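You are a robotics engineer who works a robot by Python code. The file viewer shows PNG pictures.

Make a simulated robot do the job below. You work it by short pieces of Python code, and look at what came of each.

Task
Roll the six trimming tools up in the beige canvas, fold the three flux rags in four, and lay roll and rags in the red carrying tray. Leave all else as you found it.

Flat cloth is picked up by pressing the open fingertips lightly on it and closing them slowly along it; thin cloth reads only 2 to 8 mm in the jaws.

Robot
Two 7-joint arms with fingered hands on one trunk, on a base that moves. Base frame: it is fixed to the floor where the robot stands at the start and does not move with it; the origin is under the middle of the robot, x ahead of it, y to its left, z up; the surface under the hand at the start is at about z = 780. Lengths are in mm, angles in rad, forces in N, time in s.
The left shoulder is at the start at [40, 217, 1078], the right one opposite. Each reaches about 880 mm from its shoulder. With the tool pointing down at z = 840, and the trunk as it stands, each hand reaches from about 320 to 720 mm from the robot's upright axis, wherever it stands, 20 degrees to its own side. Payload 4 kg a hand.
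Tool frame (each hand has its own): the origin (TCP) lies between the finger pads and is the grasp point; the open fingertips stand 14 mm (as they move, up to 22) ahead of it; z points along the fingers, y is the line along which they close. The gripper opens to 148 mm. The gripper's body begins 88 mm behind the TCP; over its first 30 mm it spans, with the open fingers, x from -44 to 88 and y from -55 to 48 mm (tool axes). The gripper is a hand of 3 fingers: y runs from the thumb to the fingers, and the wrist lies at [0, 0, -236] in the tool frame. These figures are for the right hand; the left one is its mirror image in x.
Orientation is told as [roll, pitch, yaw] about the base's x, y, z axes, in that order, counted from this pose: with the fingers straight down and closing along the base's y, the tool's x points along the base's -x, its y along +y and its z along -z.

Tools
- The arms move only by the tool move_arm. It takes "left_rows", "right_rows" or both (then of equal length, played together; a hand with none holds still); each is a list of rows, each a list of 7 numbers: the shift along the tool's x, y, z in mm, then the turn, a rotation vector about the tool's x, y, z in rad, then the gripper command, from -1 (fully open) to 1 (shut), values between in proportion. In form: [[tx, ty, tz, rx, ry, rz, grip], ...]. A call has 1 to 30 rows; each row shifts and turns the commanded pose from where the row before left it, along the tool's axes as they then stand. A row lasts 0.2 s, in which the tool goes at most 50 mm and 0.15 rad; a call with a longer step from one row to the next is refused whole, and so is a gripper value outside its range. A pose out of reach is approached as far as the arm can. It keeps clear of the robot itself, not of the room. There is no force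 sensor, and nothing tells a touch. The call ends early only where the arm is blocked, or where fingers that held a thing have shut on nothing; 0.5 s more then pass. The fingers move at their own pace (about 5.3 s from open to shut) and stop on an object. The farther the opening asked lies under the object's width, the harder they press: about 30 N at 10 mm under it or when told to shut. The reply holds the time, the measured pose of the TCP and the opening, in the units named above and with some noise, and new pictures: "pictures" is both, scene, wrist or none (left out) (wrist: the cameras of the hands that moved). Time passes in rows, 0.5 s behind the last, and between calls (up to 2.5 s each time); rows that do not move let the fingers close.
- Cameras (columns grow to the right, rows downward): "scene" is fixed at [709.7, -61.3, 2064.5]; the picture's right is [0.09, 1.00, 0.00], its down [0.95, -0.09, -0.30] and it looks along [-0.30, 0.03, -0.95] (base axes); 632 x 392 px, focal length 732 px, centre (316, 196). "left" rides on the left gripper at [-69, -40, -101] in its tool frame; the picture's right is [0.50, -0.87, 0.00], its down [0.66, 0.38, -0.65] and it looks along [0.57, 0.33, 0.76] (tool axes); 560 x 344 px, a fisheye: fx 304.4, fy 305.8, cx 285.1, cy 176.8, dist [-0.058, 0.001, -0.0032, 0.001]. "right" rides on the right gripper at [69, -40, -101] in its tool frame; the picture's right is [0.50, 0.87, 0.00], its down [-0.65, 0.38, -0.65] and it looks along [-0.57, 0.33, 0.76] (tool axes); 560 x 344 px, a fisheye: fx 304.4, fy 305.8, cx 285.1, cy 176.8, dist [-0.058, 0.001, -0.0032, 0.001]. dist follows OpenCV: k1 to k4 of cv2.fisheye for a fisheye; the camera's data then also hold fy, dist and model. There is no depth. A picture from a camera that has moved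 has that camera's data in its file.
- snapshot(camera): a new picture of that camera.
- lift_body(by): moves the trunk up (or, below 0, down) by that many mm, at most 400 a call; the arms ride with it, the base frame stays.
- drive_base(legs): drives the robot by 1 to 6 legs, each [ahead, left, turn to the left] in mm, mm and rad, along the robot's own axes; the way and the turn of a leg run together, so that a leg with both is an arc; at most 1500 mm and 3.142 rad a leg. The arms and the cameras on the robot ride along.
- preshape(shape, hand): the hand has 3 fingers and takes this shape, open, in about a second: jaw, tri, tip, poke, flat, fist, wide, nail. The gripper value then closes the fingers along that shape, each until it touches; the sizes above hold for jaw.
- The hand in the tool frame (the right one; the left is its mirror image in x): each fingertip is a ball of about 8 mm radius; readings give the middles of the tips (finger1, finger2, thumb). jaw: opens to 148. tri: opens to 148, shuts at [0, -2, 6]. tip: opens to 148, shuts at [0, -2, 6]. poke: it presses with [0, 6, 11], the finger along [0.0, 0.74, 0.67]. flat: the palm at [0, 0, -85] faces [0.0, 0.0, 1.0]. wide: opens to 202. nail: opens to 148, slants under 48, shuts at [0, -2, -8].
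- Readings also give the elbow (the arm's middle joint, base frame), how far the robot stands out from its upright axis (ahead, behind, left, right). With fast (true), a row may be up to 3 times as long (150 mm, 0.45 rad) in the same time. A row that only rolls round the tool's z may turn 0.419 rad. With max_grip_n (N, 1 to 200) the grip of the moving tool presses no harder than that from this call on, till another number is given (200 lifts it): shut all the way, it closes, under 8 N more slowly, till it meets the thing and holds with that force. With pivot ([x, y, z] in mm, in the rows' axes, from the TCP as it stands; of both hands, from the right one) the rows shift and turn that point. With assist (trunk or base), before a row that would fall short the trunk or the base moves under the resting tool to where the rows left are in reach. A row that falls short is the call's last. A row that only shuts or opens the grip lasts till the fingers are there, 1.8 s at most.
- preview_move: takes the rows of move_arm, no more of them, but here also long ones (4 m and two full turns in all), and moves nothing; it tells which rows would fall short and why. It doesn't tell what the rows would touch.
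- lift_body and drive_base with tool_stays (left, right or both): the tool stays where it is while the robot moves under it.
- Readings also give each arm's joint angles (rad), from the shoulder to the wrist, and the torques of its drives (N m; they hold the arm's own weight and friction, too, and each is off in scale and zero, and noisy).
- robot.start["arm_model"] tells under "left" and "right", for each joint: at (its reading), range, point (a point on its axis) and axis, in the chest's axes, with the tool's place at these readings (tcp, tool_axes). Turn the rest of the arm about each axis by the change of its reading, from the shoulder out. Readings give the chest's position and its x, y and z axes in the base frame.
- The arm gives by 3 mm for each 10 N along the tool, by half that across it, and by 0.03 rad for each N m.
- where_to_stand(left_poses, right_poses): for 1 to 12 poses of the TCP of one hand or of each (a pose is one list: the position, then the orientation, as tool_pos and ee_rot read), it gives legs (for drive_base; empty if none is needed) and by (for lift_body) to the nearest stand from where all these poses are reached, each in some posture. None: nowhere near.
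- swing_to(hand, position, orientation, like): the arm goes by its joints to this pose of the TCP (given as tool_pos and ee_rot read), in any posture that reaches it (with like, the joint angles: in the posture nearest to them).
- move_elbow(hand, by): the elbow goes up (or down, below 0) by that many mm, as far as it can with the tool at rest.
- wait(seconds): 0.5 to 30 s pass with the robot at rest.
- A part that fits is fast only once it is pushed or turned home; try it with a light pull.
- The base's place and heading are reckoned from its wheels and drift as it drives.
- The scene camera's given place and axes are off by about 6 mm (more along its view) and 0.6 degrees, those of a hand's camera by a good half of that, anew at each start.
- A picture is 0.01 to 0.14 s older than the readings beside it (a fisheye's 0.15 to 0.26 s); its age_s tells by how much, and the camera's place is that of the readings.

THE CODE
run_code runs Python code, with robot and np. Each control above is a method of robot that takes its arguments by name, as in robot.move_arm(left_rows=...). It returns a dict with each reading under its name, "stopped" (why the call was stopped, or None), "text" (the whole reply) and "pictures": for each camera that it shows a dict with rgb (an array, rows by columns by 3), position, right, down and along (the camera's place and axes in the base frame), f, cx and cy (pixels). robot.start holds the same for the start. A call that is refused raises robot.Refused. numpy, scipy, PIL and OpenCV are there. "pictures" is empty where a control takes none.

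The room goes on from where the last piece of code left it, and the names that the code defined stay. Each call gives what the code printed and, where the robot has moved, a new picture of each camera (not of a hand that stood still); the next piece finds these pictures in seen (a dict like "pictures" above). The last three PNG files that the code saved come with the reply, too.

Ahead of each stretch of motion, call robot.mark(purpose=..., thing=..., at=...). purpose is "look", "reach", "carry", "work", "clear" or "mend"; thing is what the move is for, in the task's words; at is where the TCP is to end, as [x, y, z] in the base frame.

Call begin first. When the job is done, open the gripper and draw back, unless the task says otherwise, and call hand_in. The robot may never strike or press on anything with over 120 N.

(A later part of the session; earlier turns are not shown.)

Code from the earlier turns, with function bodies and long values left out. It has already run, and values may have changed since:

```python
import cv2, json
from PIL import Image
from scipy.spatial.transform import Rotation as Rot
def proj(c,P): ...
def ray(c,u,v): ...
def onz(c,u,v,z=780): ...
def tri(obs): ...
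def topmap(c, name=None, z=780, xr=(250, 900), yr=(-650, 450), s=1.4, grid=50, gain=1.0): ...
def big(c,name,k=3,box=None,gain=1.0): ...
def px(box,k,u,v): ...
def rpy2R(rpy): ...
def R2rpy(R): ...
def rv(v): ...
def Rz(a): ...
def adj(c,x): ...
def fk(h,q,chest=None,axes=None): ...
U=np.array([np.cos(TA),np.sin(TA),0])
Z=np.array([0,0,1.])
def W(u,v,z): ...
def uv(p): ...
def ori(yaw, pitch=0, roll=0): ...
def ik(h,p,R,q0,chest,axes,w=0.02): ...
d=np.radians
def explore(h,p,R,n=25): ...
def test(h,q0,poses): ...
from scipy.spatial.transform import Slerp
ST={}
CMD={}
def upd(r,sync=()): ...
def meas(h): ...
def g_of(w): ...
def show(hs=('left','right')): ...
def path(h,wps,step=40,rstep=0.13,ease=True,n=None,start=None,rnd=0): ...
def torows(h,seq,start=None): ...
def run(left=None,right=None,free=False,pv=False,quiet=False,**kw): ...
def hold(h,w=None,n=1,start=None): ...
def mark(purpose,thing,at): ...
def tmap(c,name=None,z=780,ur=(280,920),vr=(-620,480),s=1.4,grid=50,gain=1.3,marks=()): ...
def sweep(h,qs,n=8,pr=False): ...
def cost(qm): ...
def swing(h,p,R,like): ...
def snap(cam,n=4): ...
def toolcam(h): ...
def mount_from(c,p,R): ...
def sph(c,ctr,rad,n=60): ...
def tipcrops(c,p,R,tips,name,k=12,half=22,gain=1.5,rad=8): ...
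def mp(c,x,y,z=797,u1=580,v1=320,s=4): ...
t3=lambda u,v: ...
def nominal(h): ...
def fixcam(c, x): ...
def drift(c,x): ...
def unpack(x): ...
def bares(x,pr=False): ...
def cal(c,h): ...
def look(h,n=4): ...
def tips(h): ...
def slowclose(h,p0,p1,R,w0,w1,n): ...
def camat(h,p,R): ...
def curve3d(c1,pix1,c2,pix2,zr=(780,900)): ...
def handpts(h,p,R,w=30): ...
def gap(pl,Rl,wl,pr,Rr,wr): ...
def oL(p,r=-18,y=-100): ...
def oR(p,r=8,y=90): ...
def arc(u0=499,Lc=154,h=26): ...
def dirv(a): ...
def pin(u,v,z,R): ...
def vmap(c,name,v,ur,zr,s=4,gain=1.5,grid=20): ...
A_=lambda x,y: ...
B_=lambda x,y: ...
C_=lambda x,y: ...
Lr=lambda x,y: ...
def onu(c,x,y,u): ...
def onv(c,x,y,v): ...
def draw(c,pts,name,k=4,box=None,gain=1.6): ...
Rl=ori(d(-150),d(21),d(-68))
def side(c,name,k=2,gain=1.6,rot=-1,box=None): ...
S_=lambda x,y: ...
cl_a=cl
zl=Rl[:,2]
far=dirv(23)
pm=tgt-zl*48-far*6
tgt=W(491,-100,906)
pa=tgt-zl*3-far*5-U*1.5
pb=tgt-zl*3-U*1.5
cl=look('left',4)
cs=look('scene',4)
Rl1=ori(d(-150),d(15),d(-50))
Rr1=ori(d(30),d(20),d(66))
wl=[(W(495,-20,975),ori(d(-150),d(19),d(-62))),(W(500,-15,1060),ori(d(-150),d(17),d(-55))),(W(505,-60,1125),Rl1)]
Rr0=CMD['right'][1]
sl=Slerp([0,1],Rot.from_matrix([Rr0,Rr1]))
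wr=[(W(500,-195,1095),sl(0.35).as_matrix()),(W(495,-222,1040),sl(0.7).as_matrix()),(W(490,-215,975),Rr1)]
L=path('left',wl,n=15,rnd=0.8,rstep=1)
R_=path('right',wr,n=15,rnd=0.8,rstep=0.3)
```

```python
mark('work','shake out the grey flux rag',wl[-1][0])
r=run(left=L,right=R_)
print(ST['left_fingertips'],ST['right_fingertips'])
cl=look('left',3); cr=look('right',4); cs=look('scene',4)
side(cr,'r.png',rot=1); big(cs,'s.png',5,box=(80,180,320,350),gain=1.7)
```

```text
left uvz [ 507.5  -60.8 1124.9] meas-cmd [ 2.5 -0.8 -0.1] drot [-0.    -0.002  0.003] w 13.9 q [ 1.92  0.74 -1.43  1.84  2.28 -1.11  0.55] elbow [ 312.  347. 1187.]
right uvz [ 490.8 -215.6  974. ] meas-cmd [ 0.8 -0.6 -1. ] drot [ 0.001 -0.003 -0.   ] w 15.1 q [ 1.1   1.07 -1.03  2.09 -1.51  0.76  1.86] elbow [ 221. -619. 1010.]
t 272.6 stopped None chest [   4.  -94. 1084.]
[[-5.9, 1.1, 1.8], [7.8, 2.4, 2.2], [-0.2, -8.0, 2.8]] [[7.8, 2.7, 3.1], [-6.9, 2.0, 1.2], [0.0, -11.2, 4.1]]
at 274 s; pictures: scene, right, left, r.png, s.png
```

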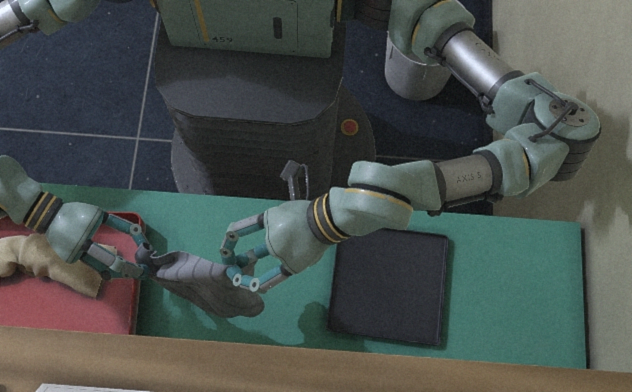

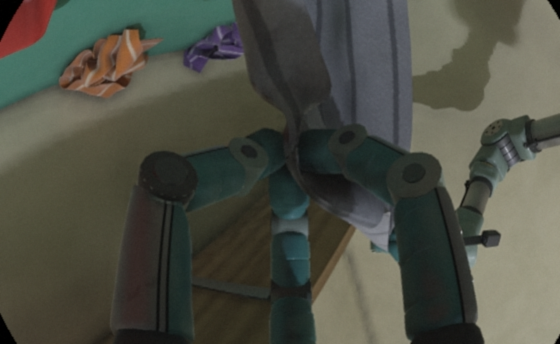

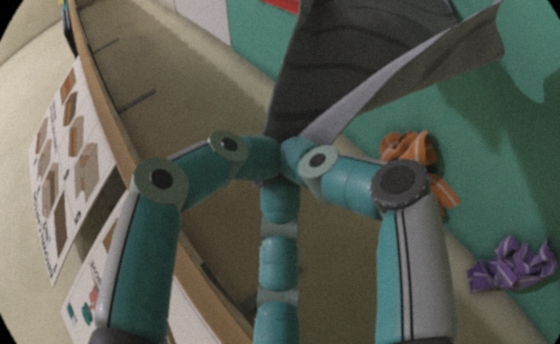

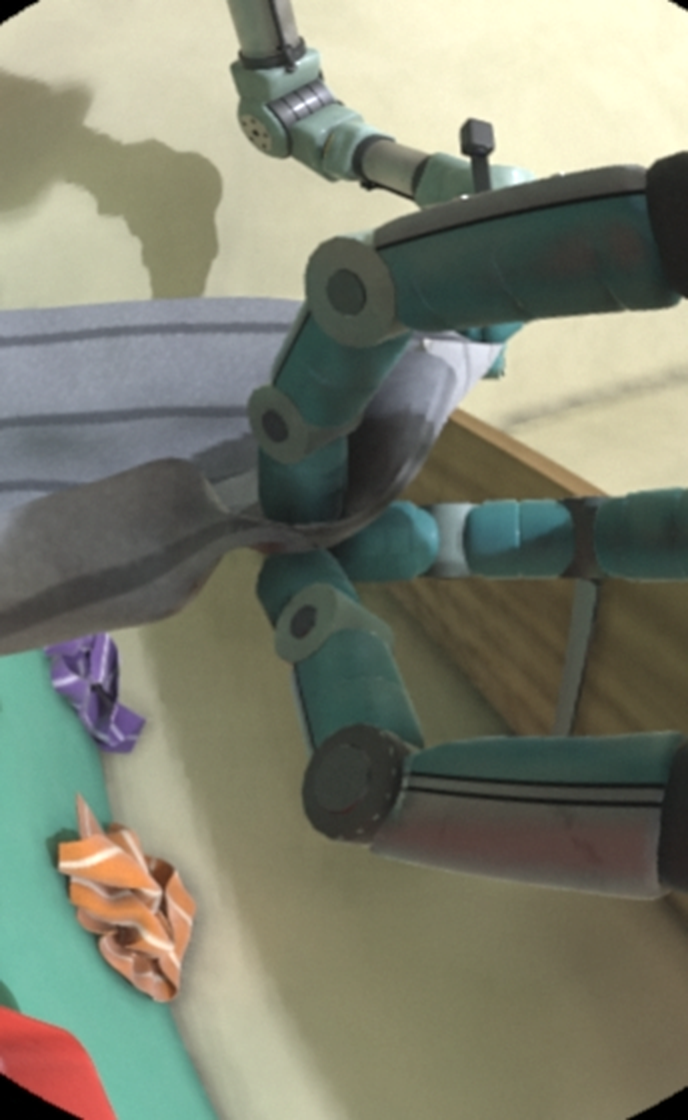

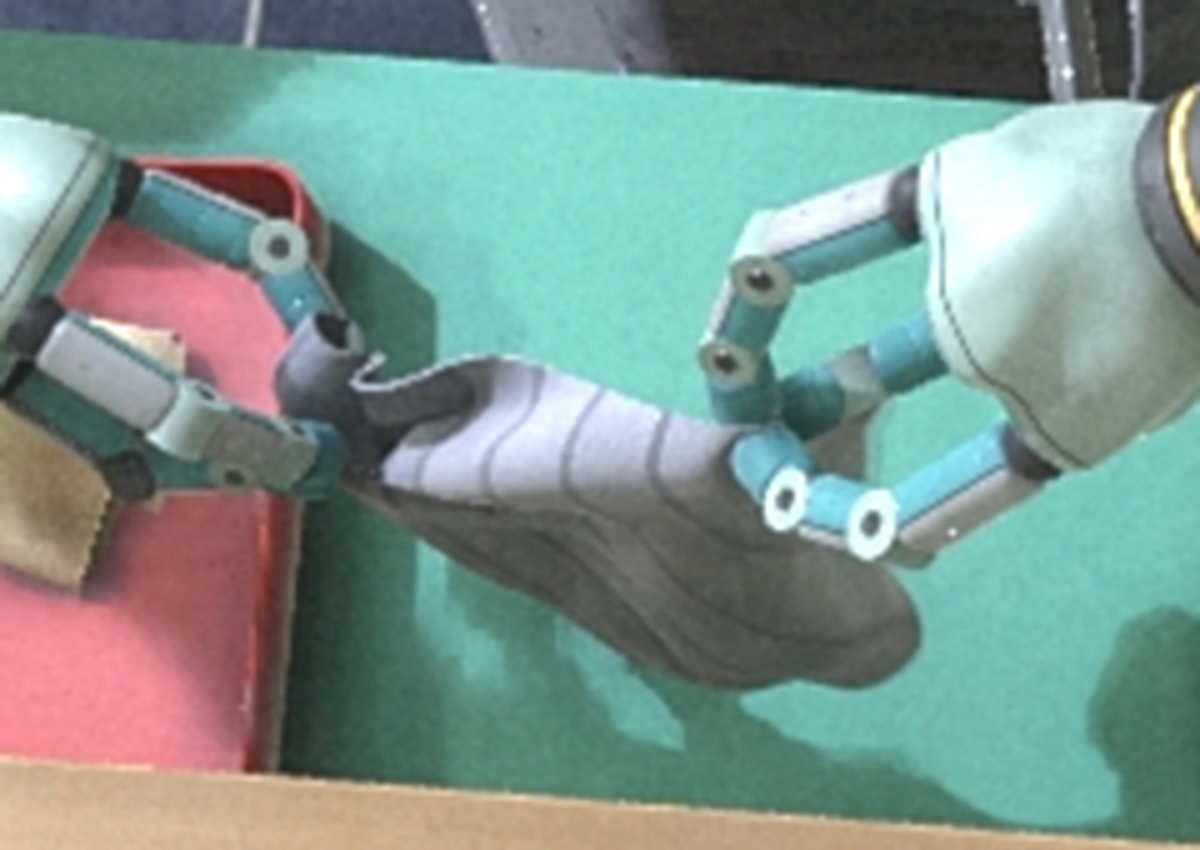

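```python
mark('clear','hem of the grey flux rag',W(465,-215,925))
p1=W(497,-165,930)
R_=path('right',[(p1,Rr1,0)],n=4)
R_+=hold('right',60,5,start=R_[-1])
R_+=path('right',[(W(465,-222,928),Rr1,60)],step=16,start=R_[-1])
r=run(right=R_)
print(ST['left_fingertips'])
cr=look('right',5); cs=look('scene',5); cl=look('left',3)
side(cr,'r.png',rot=1,gain=1.8); big(cs,'s.png',5,box=(80,180,320,350),gain=1.7); big(cl,'l.png',2,gain=1.8)
```

```text
right uvz [ 465.9 -221.9  926.6] meas-cmd [ 0.9  0.1 -1.4] drot [ 0.001 -0.003 -0.   ] w 59.9 q [ 0.98  1.13 -1.04  2.16 -1.52  0.65  1.83] elbow [ 195. -630.  991.]
t 278.0 stopped None chest [   4.  -94. 1077.]
[[-5.9, 1.1, 1.8], [7.8, 2.4, 2.2], [-0.5, -8.9, 2.0]]
at 279 s; pictures: scene, right, r.png, s.png, l.png
```

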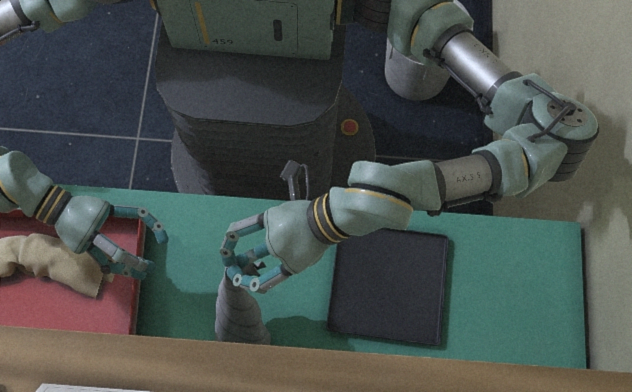

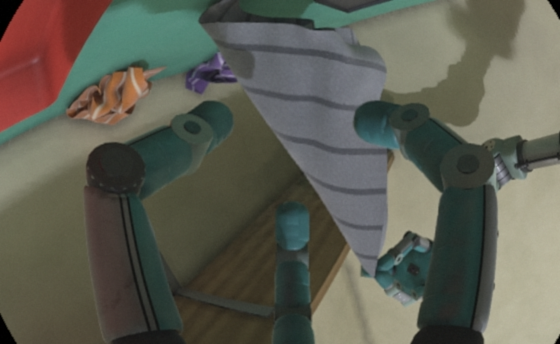

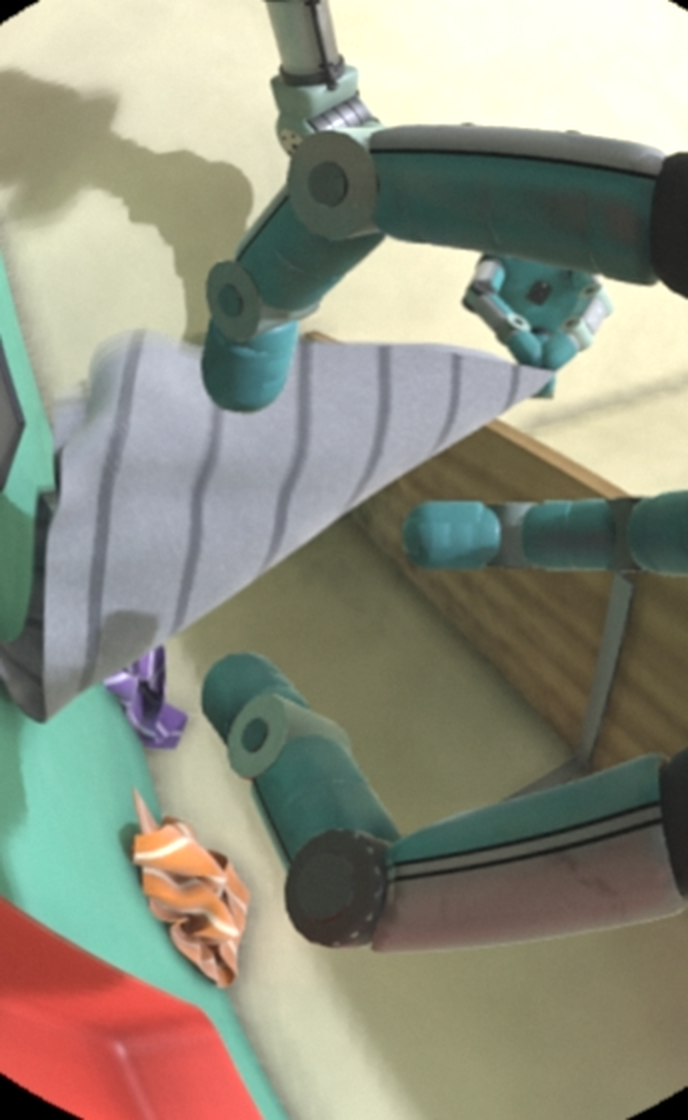

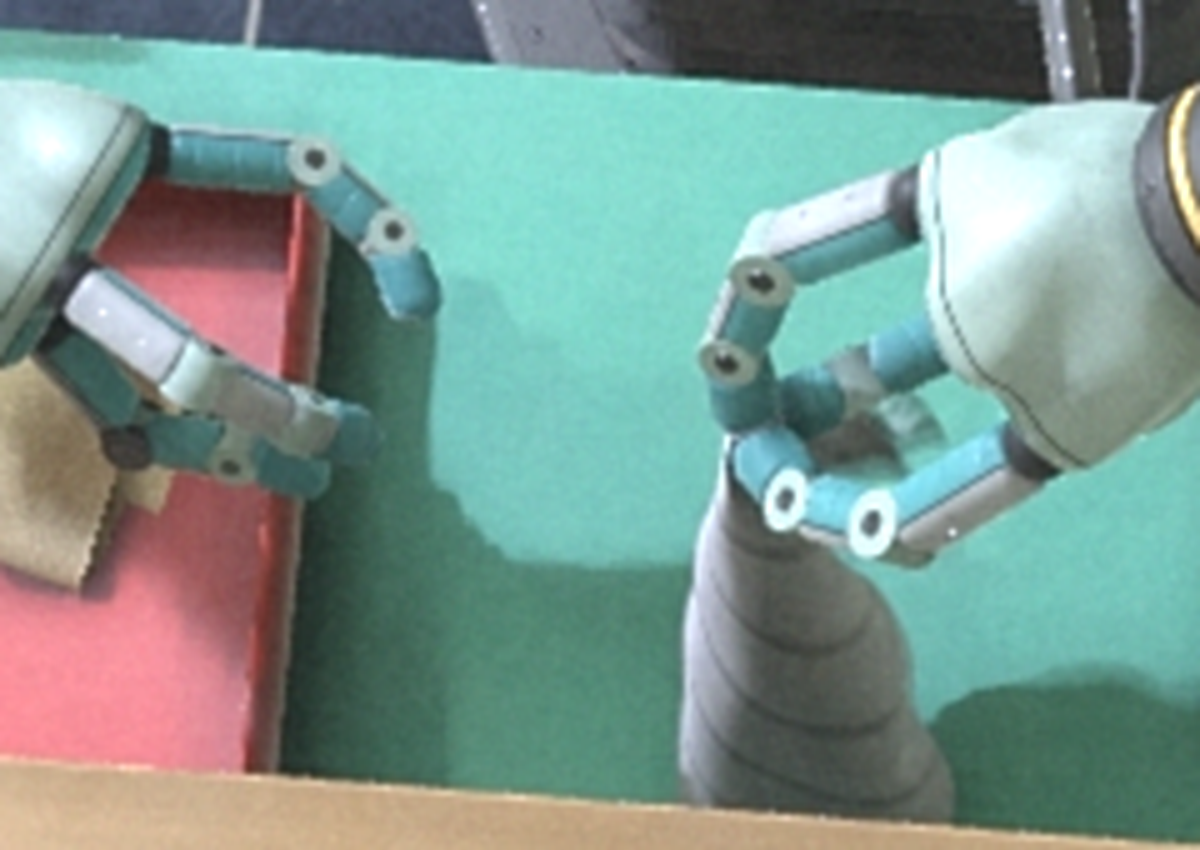

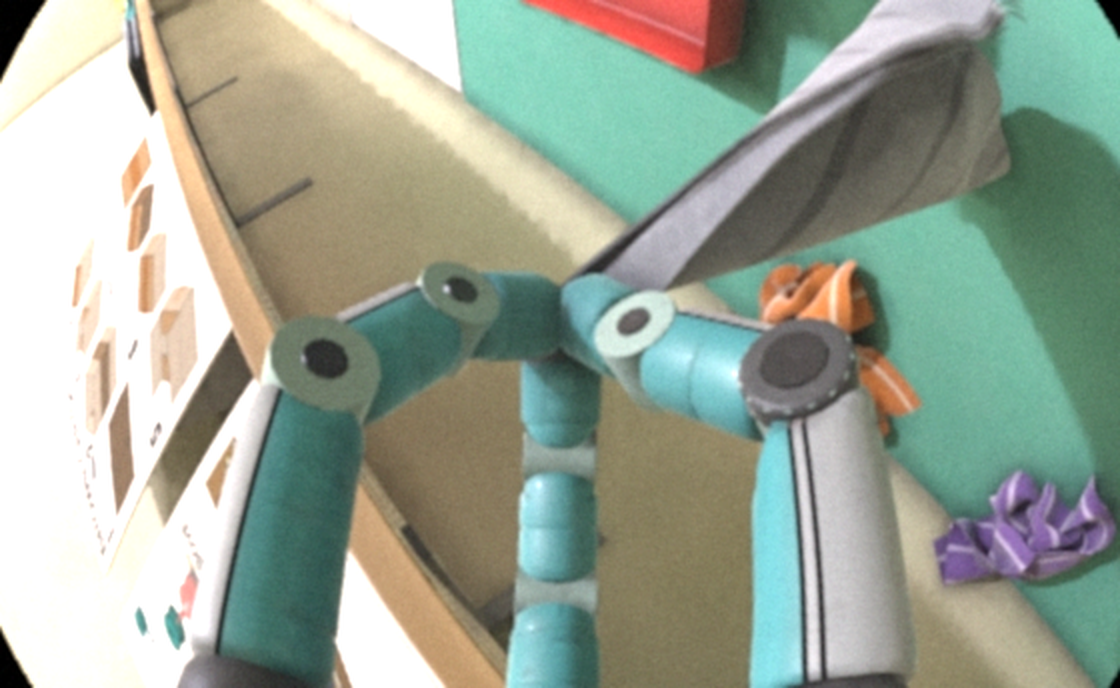

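```python
cr=look('right',6); cs=look('scene',6); cl=look('left',6)
def upmap(c,name,center,az,wd=(-130,130),zr=(780,1140),s=2.6,gain=1.7,marks=()):
    """view on the upright plane through center, whose rightward direction is az (deg, bench)"""
    e=dirv(az); c0=np.array(center,float).copy(); c0[2]=0
    H=int((zr[1]-zr[0])*s); Wd=int((wd[1]-wd[0])*s)
    ZZ,XX=np.meshgrid(zr[1]-np.arange(H)/s,wd[0]+np.arange(Wd)/s,indexing='ij')
    q=proj(c,c0+XX[...,None]*e+ZZ[...,None]*Z).astype(np.float32)
    im=np.clip(cv2.remap(c['rgb'],q[...,0],q[...,1],cv2.INTER_CUBIC)*float(gain),0,255).astype(np.uint8)
    if name: Image.fromarray(im).save(name)
    return im
big(cr,'r.png',4,box=(170,0,420,180),gain=1.7); big(cs,'s.png',8,box=(190,230,310,350),gain=1.7); big(cl,'l.png',4,box=(330,0,560,160),gain=1.8)
print(uv(cr['position']),uv(cl['position']))
```

```text
[ 396.43694504 -326.66755324  893.60076199] [ 402.56072583   -1.29682596 1170.41341469]
at 282 s; pictures: r.png, s.png, l.png
```

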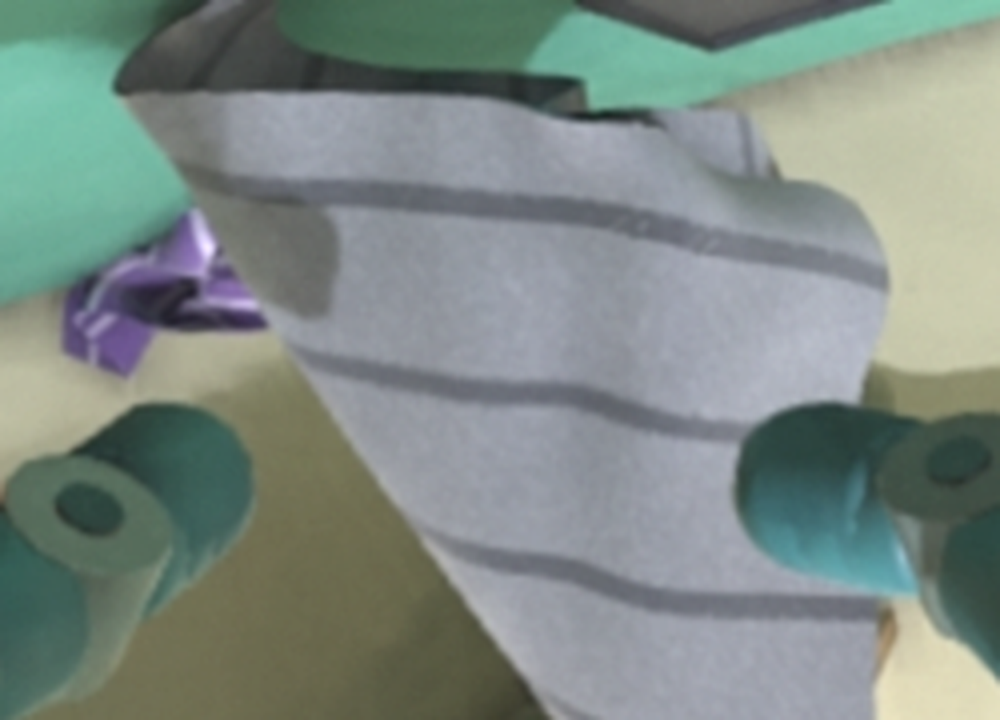

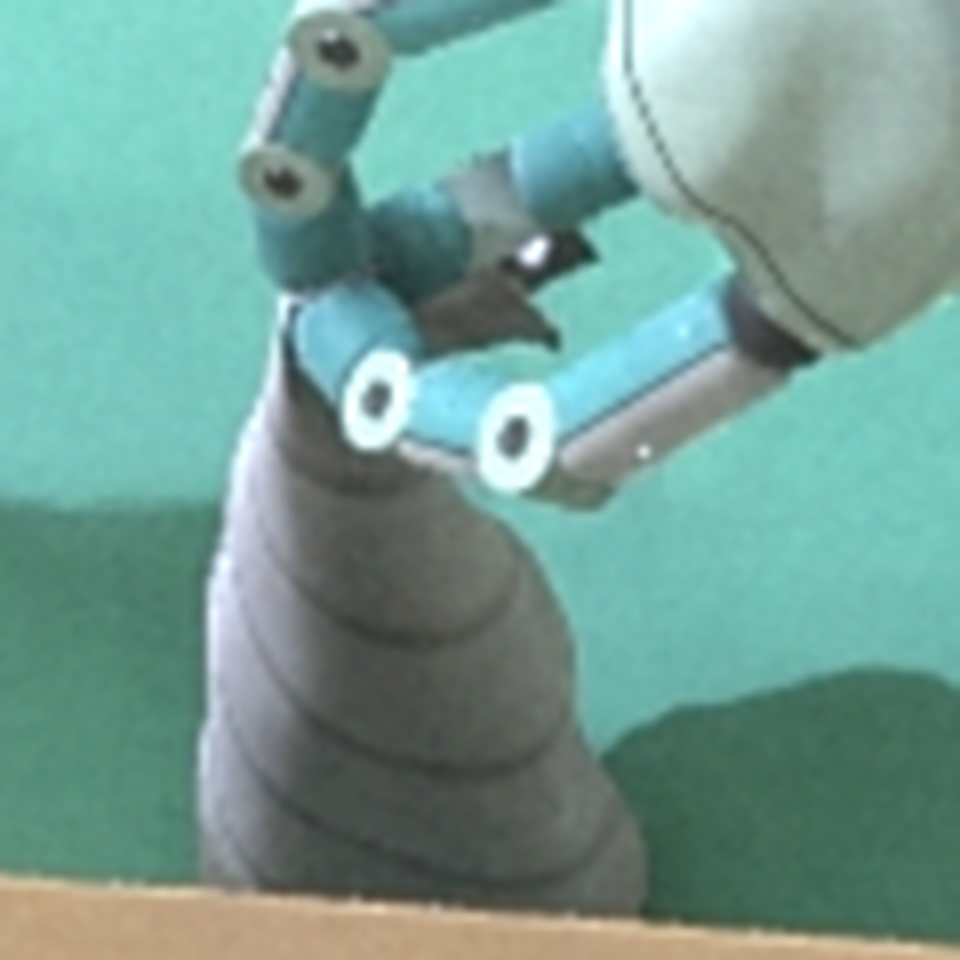

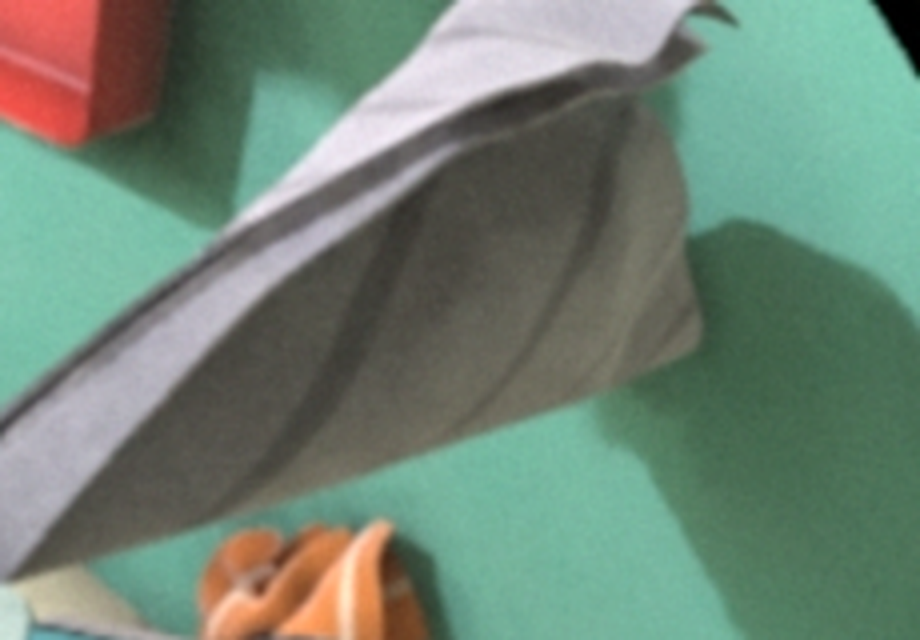

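```python
S_=lambda x,y:(190+x/8-0.44,230+y/8-0.44); L_=lambda x,y:(330+x/4-.375,y/4-.375); Rr_=lambda x,y:(170+x/4-.375,y/4-.375)
for n,a,b in[('C1',(735,22),(597,257)),('C3',(703,47),(557,347)),('x',(735,22),(557,347)),('y',(703,47),(597,257))]:
    p,e=tri([(cl,*L_(*a)),(cs,*S_(*b))]); print(n,uv(p).round(1),np.round(e,1),((proj(cr,p)-[170,0])*4).round(0))
for q in[(660,127),(730,175),(810,182),(860,205),(885,280),(750,110),(580,80)]:
    print(q,[uv(onv(cr,*Rr_(*q),v)).round(0) for v in(-90,-70,-50)])
Rl1=CMD['left'][1]
for nm,Rb in[('50',Rl1),('25',ori(d(-150),d(5),d(-25))),('0',ori(d(-150),0,0))]:
    test('left',ST['left_joint angles'],[(nm+' '+str(a),W(530,-60,1125),Rz(d(a))@Rb) for a in(0,40,80,120,150)])
test('left',ST['left_joint angles'],[(str(y),W(520,-60,1125),ori(d(y),d(p),d(-15))) for y,p in((-150,10),(-110,15),(-70,20),(-40,25),(-20,25))])
test('left',ST['left_joint angles'],[(str(y),W(520,-60,1125),ori(d(y),d(p),d(-35))) for y,p in((-150,10),(-200,10),(-250,0),(-300,0),(-340,0),(-370,-5))])
```

```text
C1 [449.4 -36.7 896.1] [0.4 0.4] [862. 231.]
C3 [464.3 -44.8 875.2] [0.5 0.5] [769. 166.]
x [458.1 -45.5 843.7] [1.5 1.5] [746.  37.]
y [454.8 -36.3 921.7] [2.1 2.1] [875. 338.]
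(660, 127) [array([472., -90., 863.]), array([479., -70., 861.]), array([485., -50., 858.])]
(730, 175) [array([462., -90., 877.]), array([468., -70., 876.]), array([473., -50., 874.])]
(810, 182) [array([447., -90., 883.]), array([451., -70., 882.]), array([455., -50., 881.])]
(860, 205) [array([439., -90., 890.]), array([442., -70., 890.]), array([446., -50., 890.])]
(885, 280) [array([439., -90., 906.]), array([442., -70., 907.]), array([446., -50., 908.])]
(750, 110) [array([453., -90., 866.]), array([458., -70., 863.]), array([463., -50., 861.])]
(580, 80) [array([485., -90., 848.]), array([493., -70., 844.]), array([500., -50., 840.])]
50 0                   [ 1.89  0.7  -1.42  1.73  2.32 -1.15  0.47] err 0.0 0.0 elbow [ 325.  336. 1180.] wrist [ 469.  114. 1271.]
50 40                  [ 2.07  0.61 -1.54  2.06  1.69 -1.36  1.78] err 0.0 0.0 elbow [ 320.  307. 1235.] wrist [ 371.   34. 1271.]
50 80                  [ 2.42  0.21 -1.93  1.95  1.91 -1.64  2.67] err 0.0 0.0 elbow [ 290.  173. 1348.] wrist [ 348.  -90. 1271.]
50 120                 [ 2.52 -0.22 -2.25  1.45  2.51 -1.87  2.99] err 0.0 0.0 elbow [ 262.   22. 1357.] wrist [ 409. -200. 1271.]
50 150                 [ 2.52 -0.39 -2.56  1.19  2.85 -1.9   2.99] err 17.9 0.21 elbow [ 255.  -32. 1337.] wrist [ 461. -209. 1273.]
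25 0                   [ 2.08  0.43 -1.59  1.37  2.68 -1.71  0.51] err 0.0 0.0 elbow [ 343.  247. 1251.] wrist [ 509.   39. 1338.]
25 40                  [ 2.29  0.41 -1.82  1.59  2.44 -1.45  1.24] err 0.0 0.0 elbow [ 309.  241. 1305.] wrist [ 451.    3. 1338.]
25 80                  [ 2.5   0.19 -2.11  1.58  2.48 -1.41  1.92] err 0.0 0.0 elbow [ 272.  167. 1365.] wrist [ 429.  -63. 1338.]
25 120                 [ 2.57 -0.1  -2.36  1.33  2.82 -1.61  2.46] err 0.0 0.0 elbow [ 256.   66. 1375.] wrist [ 454. -127. 1338.]
25 150                 [ 2.47 -0.11 -2.3   1.21  2.85 -1.84  2.99] err 9.9 0.129 elbow [ 282.   60. 1352.] wrist [ 476. -140. 1330.]
0 0                    [ 2.06  0.15 -1.51  1.08  2.85 -2.41  0.88] err 2.1 0.027 elbow [ 364.  147. 1257.] wrist [ 524.  -58. 1359.]
0 40                   [ 2.06  0.15 -1.51  1.08  2.85 -2.41  1.58] err 2.1 0.027 elbow [ 364.  147. 1256.] wrist [ 524.  -58. 1359.]
0 80                   [ 2.06  0.15 -1.51  1.08  2.85 -2.41  2.28] err 2.1 0.027 elbow [ 364.  147. 1256.] wrist [ 524.  -58. 1359.]
0 120                  [ 2.06  0.15 -1.51  1.08  2.85 -2.41  2.97] err 2.1 0.027 elbow [ 364.  147. 1256.] wrist [ 524.  -58. 1359.]
0 150                  [ 2.32  0.17 -2.01  1.23  2.85 -1.82  2.99] err 9.9 0.129 elbow [ 319.  157. 1321.] wrist [ 507.  -47. 1350.]
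-150                   [ 2.19  0.37 -1.69  1.44  2.62 -1.74  0.6 ] err 0.0 0.0 elbow [ 331.  228. 1282.] wrist [ 479.    0. 1349.]
-110                   [ 2.32  0.38 -1.88  1.53  2.58 -1.5   1.2 ] err 0.0 0.0 elbow [ 305.  230. 1315.] wrist [ 4.590e+02 -1.000e+00  1.345e+03]
-70                    [ 2.47  0.34 -2.09  1.63  2.56 -1.24  1.8 ] err 0.0 0.0 elbow [ 273.  221. 1350.] wrist [ 439.   -3. 1339.]
-40                    [ 2.6   0.29 -2.27  1.72  2.54 -1.    2.25] err 0.0 0.0 elbow [ 241.  204. 1380.] wrist [ 420.   -5. 1331.]
-20                    [ 2.66  0.24 -2.36  1.72  2.63 -0.93  2.49] err 0.0 0.0 elbow [ 229.  190. 1391.] wrist [ 420.   -5. 1331.]
-150                   [ 2.03  0.57 -1.52  1.59  2.51 -1.46  0.51] err 0.0 0.0 elbow [ 332.  294. 1227.] wrist [ 479.   73. 1315.]
-200                   [ 1.9   0.55 -1.31  1.59  2.44 -1.63 -0.23] err 0.0 0.0 elbow [ 349.  289. 1194.] wrist [ 479.   73. 1315.]
-250                   [ 1.77  0.45 -1.09  1.39  2.62 -1.97 -1.03] err 0.0 0.0 elbow [ 374.  256. 1163.] wrist [ 520.   75. 1318.]
-300                   [ 1.65  0.37 -0.85  1.39  2.6  -2.22 -1.71] err 0.0 0.0 elbow [ 388.  234. 1130.] wrist [ 520.   75. 1318.]
-340                   [ 1.57  0.3  -0.67  1.39  2.64 -2.46 -2.21] err 0.0 0.0 elbow [ 397.  211. 1107.] wrist [ 520.   75. 1318.]
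-370                   [ 1.56  0.23 -0.59  1.29  2.8  -2.68 -2.6 ] err 0.0 0.0 elbow [ 401.  191. 1104.] wrist [ 541.   75. 1317.]
at 282 s; pictures: none, as the robot has not moved
```

```python
def twist(Ra,Rb):
    q=Rot.from_matrix(Rb@Ra.T).as_quat(); return np.degrees(2*np.arctan2(q[2],q[3]))
Rl2=ori(d(-28),d(22),d(-22)); print(twist(Rl1,Rl2))
wl=[(W(503,-55,1125),ori(d(-90),d(18),d(-34))),(W(500,-45,1125),Rl2)]
L=path('left',wl,rstep=0.13)
Rr2=ori(d(30),d(30),d(66)); R_=path('right',[(W(452,-210,930),Rr2,50)],n=len(L))
mark('work','turn the grey flux rag',wl[-1][0])
r=run(left=L,right=R_,pv=True)
if 'every row is in reach' in r['text']:
    r=run(left=L,right=R_)
    print(ST['left_fingertips'])
```

```text
104.12185863320012
17 rows; every row is in reach
left fingertips at the last pose, as now bent (base frame): [[494.0, -128.0, 1125.0], [484.0, -121.0, 1118.0], [484.0, -134.0, 1124.0]]
right fingertips at the last pose, as now bent (base frame): [[387.0, -254.0, 919.0], [434.0, -274.0, 961.0], [430.0, -301.0, 901.0]]
left uvz [ 502.8  -46.6 1124.3] meas-cmd [ 2.8 -1.6 -0.7] drot [0.002 0.006 0.001] w 13.0 q [ 2.54  0.46 -2.12  1.78  2.51 -1.07  2.53] elbow [ 247.  261. 1348.]
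right uvz [ 452.7 -210.1  928.3] meas-cmd [ 0.7 -0.1 -1.7] drot [0.003 0.002 0.002] w 49.1 q [ 0.89  1.14 -1.    2.36 -2.17  0.6   2.47] elbow [ 185. -631.  981.]
t 285.5 stopped None chest [   4.  -95. 1078.]
[[-5.3, 0.8, 1.9], [7.8, 2.4, 2.2], [-0.4, -8.0, 3.1]]
at 286 s; pictures: scene, right, left
```

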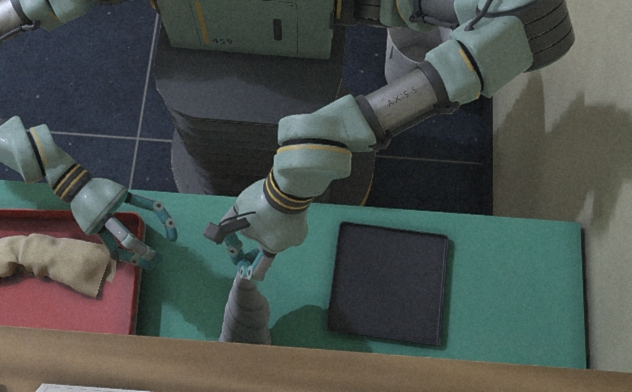

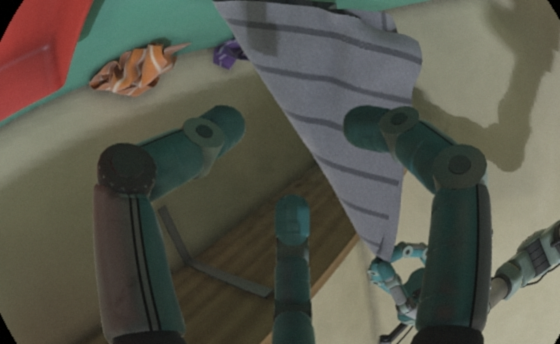

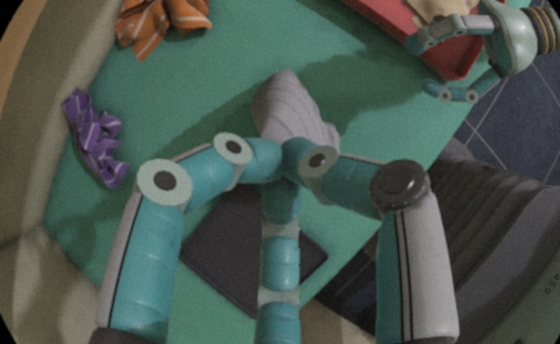

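```python
cr=look('right',6); cs=look('scene',6); cl=look('left',6)
big(cr,'r.png',4,box=(150,0,420,200),gain=1.7); big(cs,'s.png',7,box=(150,200,310,350),gain=1.7); big(cl,'l.png',2,gain=1.8)
print(uv(cr['position']),uv(cl['position']))
```

```text
[ 370.01698204 -303.01602146  890.20976786] [ 503.56869612  -73.35099858 1251.49379481]
at 286 s; pictures: r.png, s.png, l.png
```

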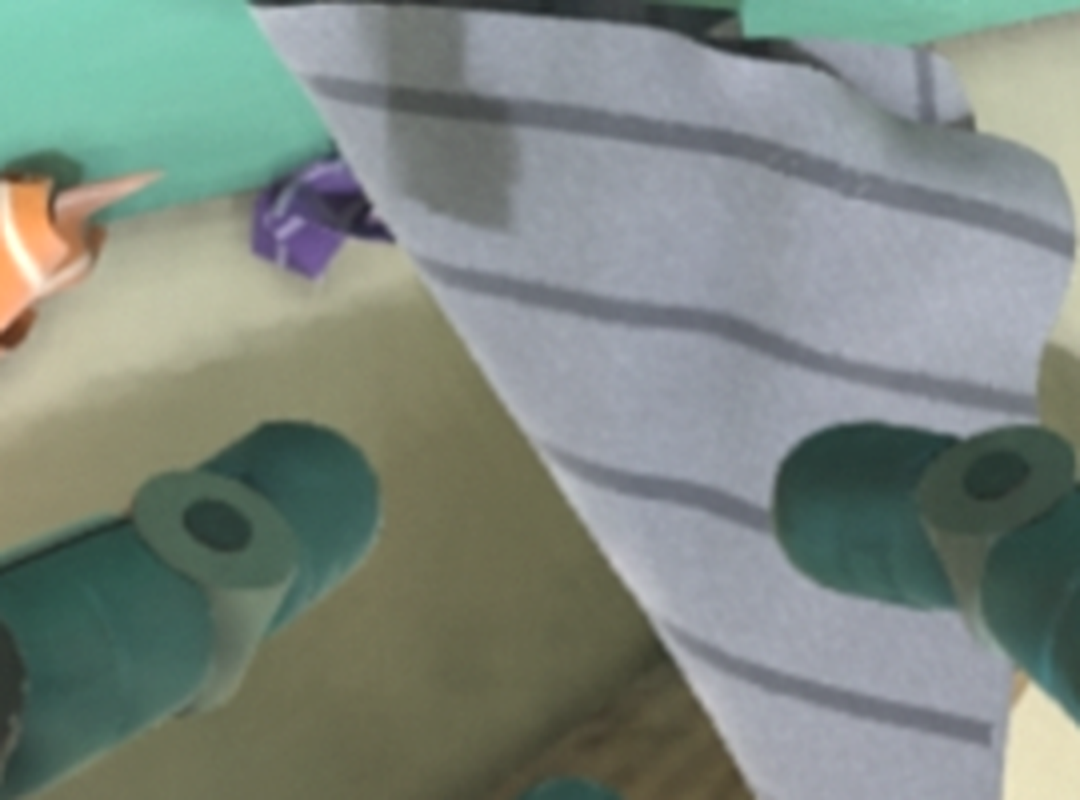

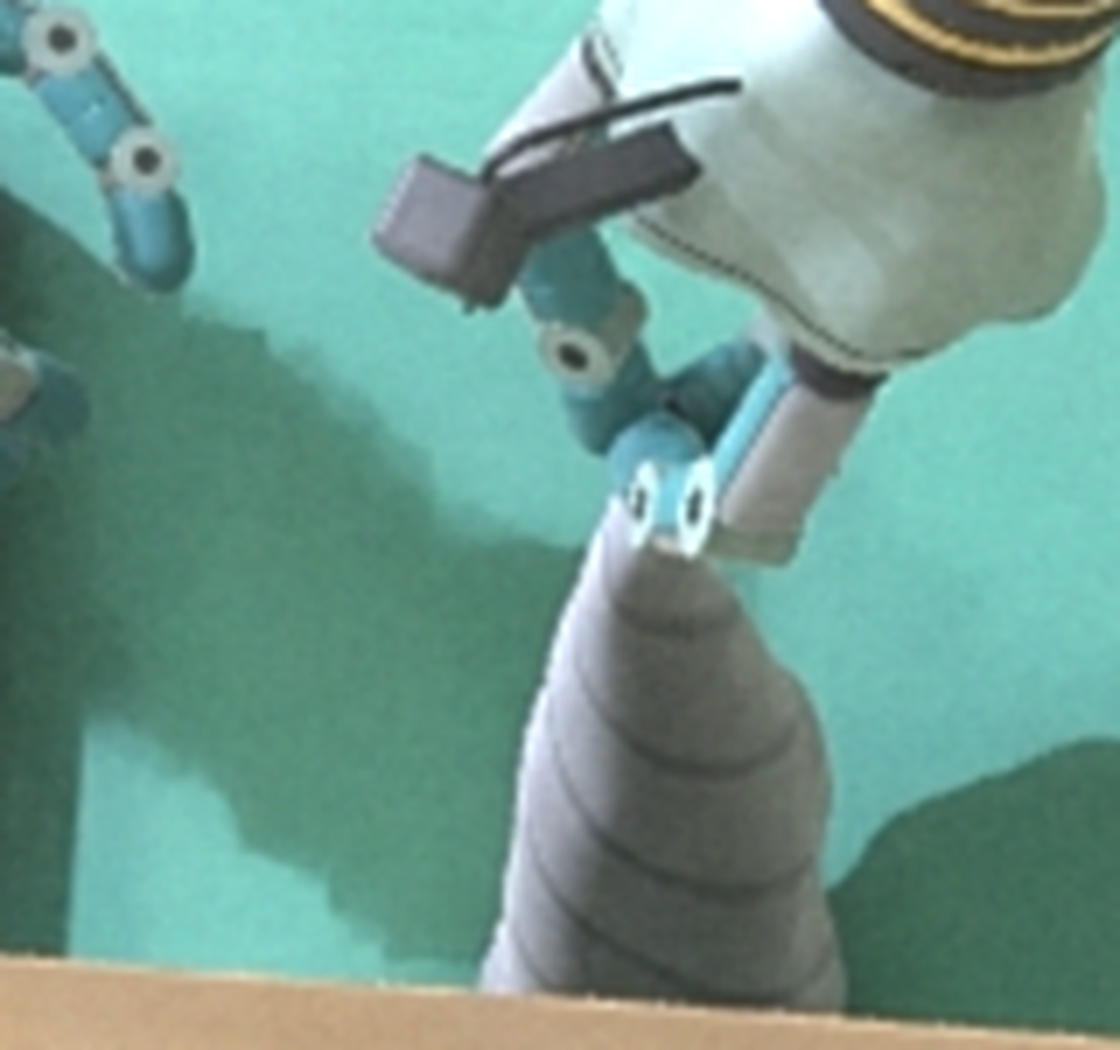

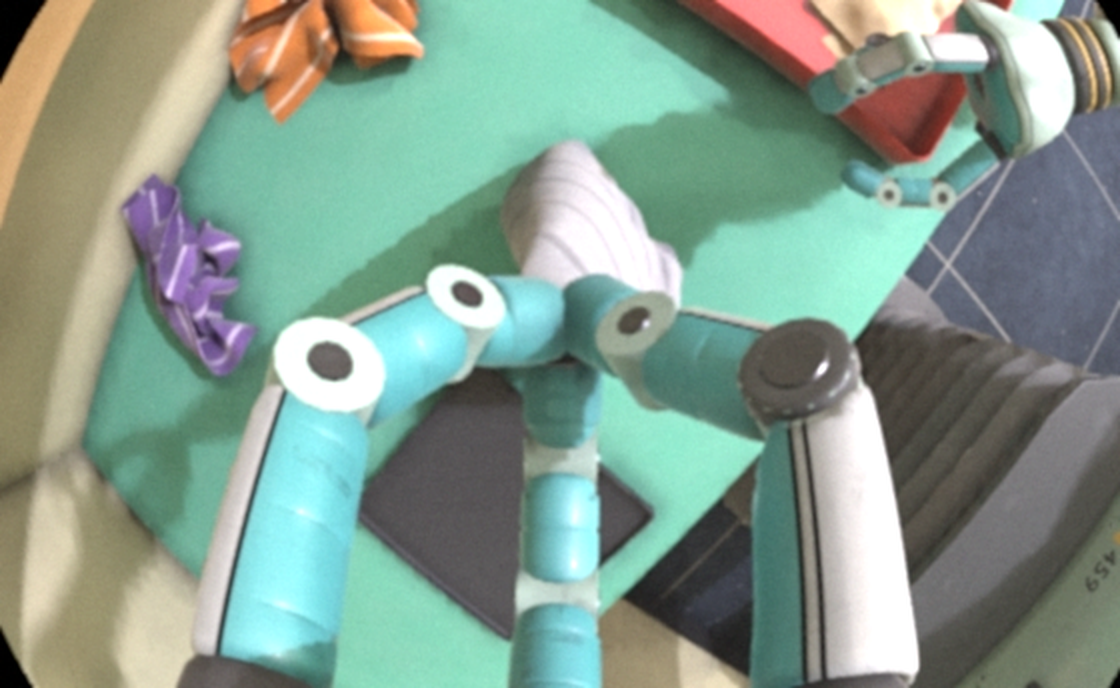

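```python
mark('work','turn the grey flux rag',W(500,-45,1165))
r=run(left=path('left',[(W(500,-45,1165),Rl2)],step=14))
print(ST['left_fingertips'])
cr=look('right',1); big(cr,'r0.png',2,gain=1.7)
```

```text
left uvz [ 502.5  -46.7 1164.5] meas-cmd [ 2.5 -1.7 -0.5] drot [0.002 0.006 0.001] w 13.0 q [ 2.57  0.45 -2.09  1.68  2.62 -1.2   2.51] elbow [ 239.  256. 1357.]
t 287.3 stopped None chest [   4.  -95. 1078.]
[[-5.3, 0.8, 1.9], [7.8, 2.4, 2.2], [-0.4, -8.0, 3.1]]
at 287 s; pictures: scene, left, r0.png
```

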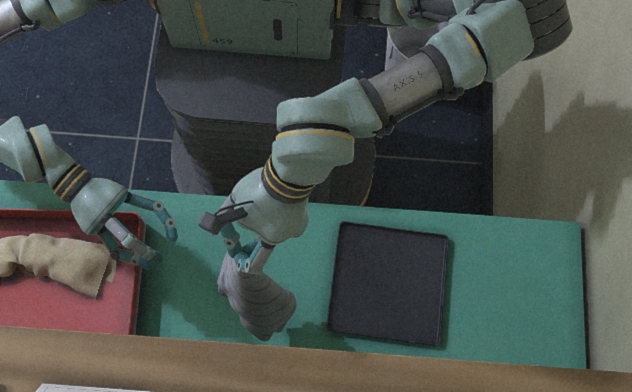

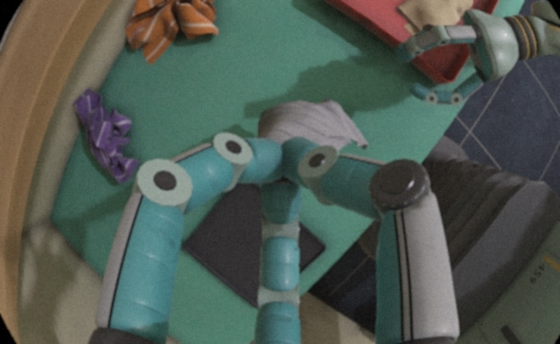

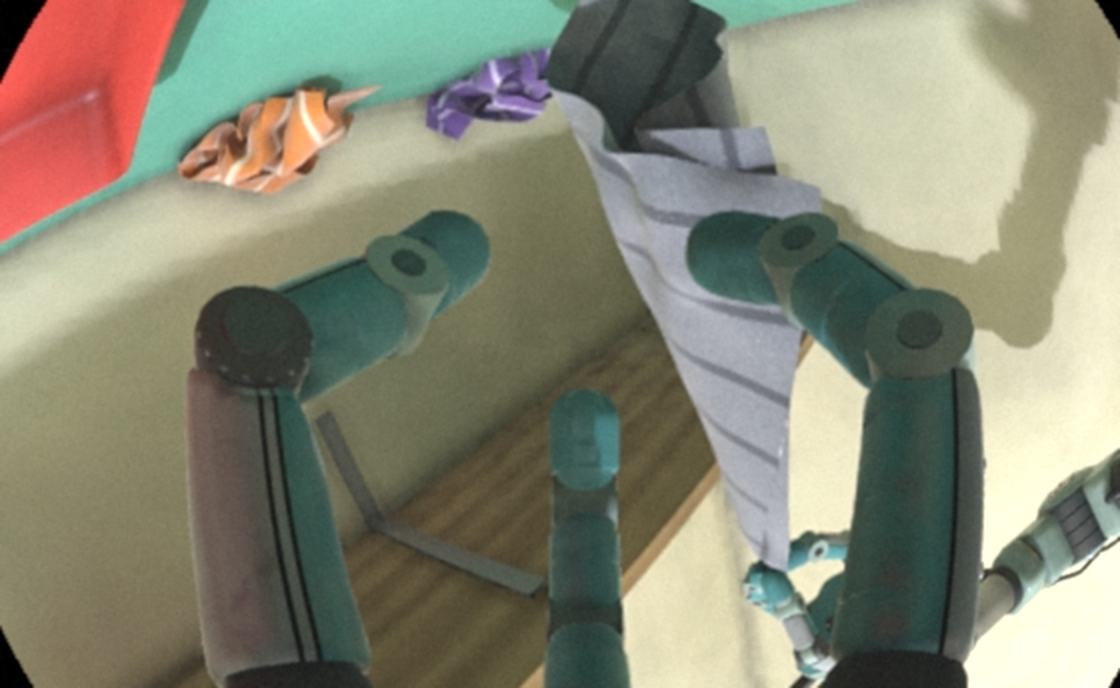

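```python
cr=look('right',6); cs=look('scene',6); cl=look('left',6)
big(cr,'r.png',3,box=(130,0,490,300),gain=1.7); big(cs,'s.png',7,box=(150,200,310,350),gain=1.7); big(cl,'l.png',2,gain=1.5)
print(uv(cr['position']),uv(cl['position']))
```

```text
[ 370.01669462 -303.01652664  890.20972432] [ 503.45381011  -73.26794163 1291.69452167]
at 291 s; pictures: r.png, s.png, l.png
```

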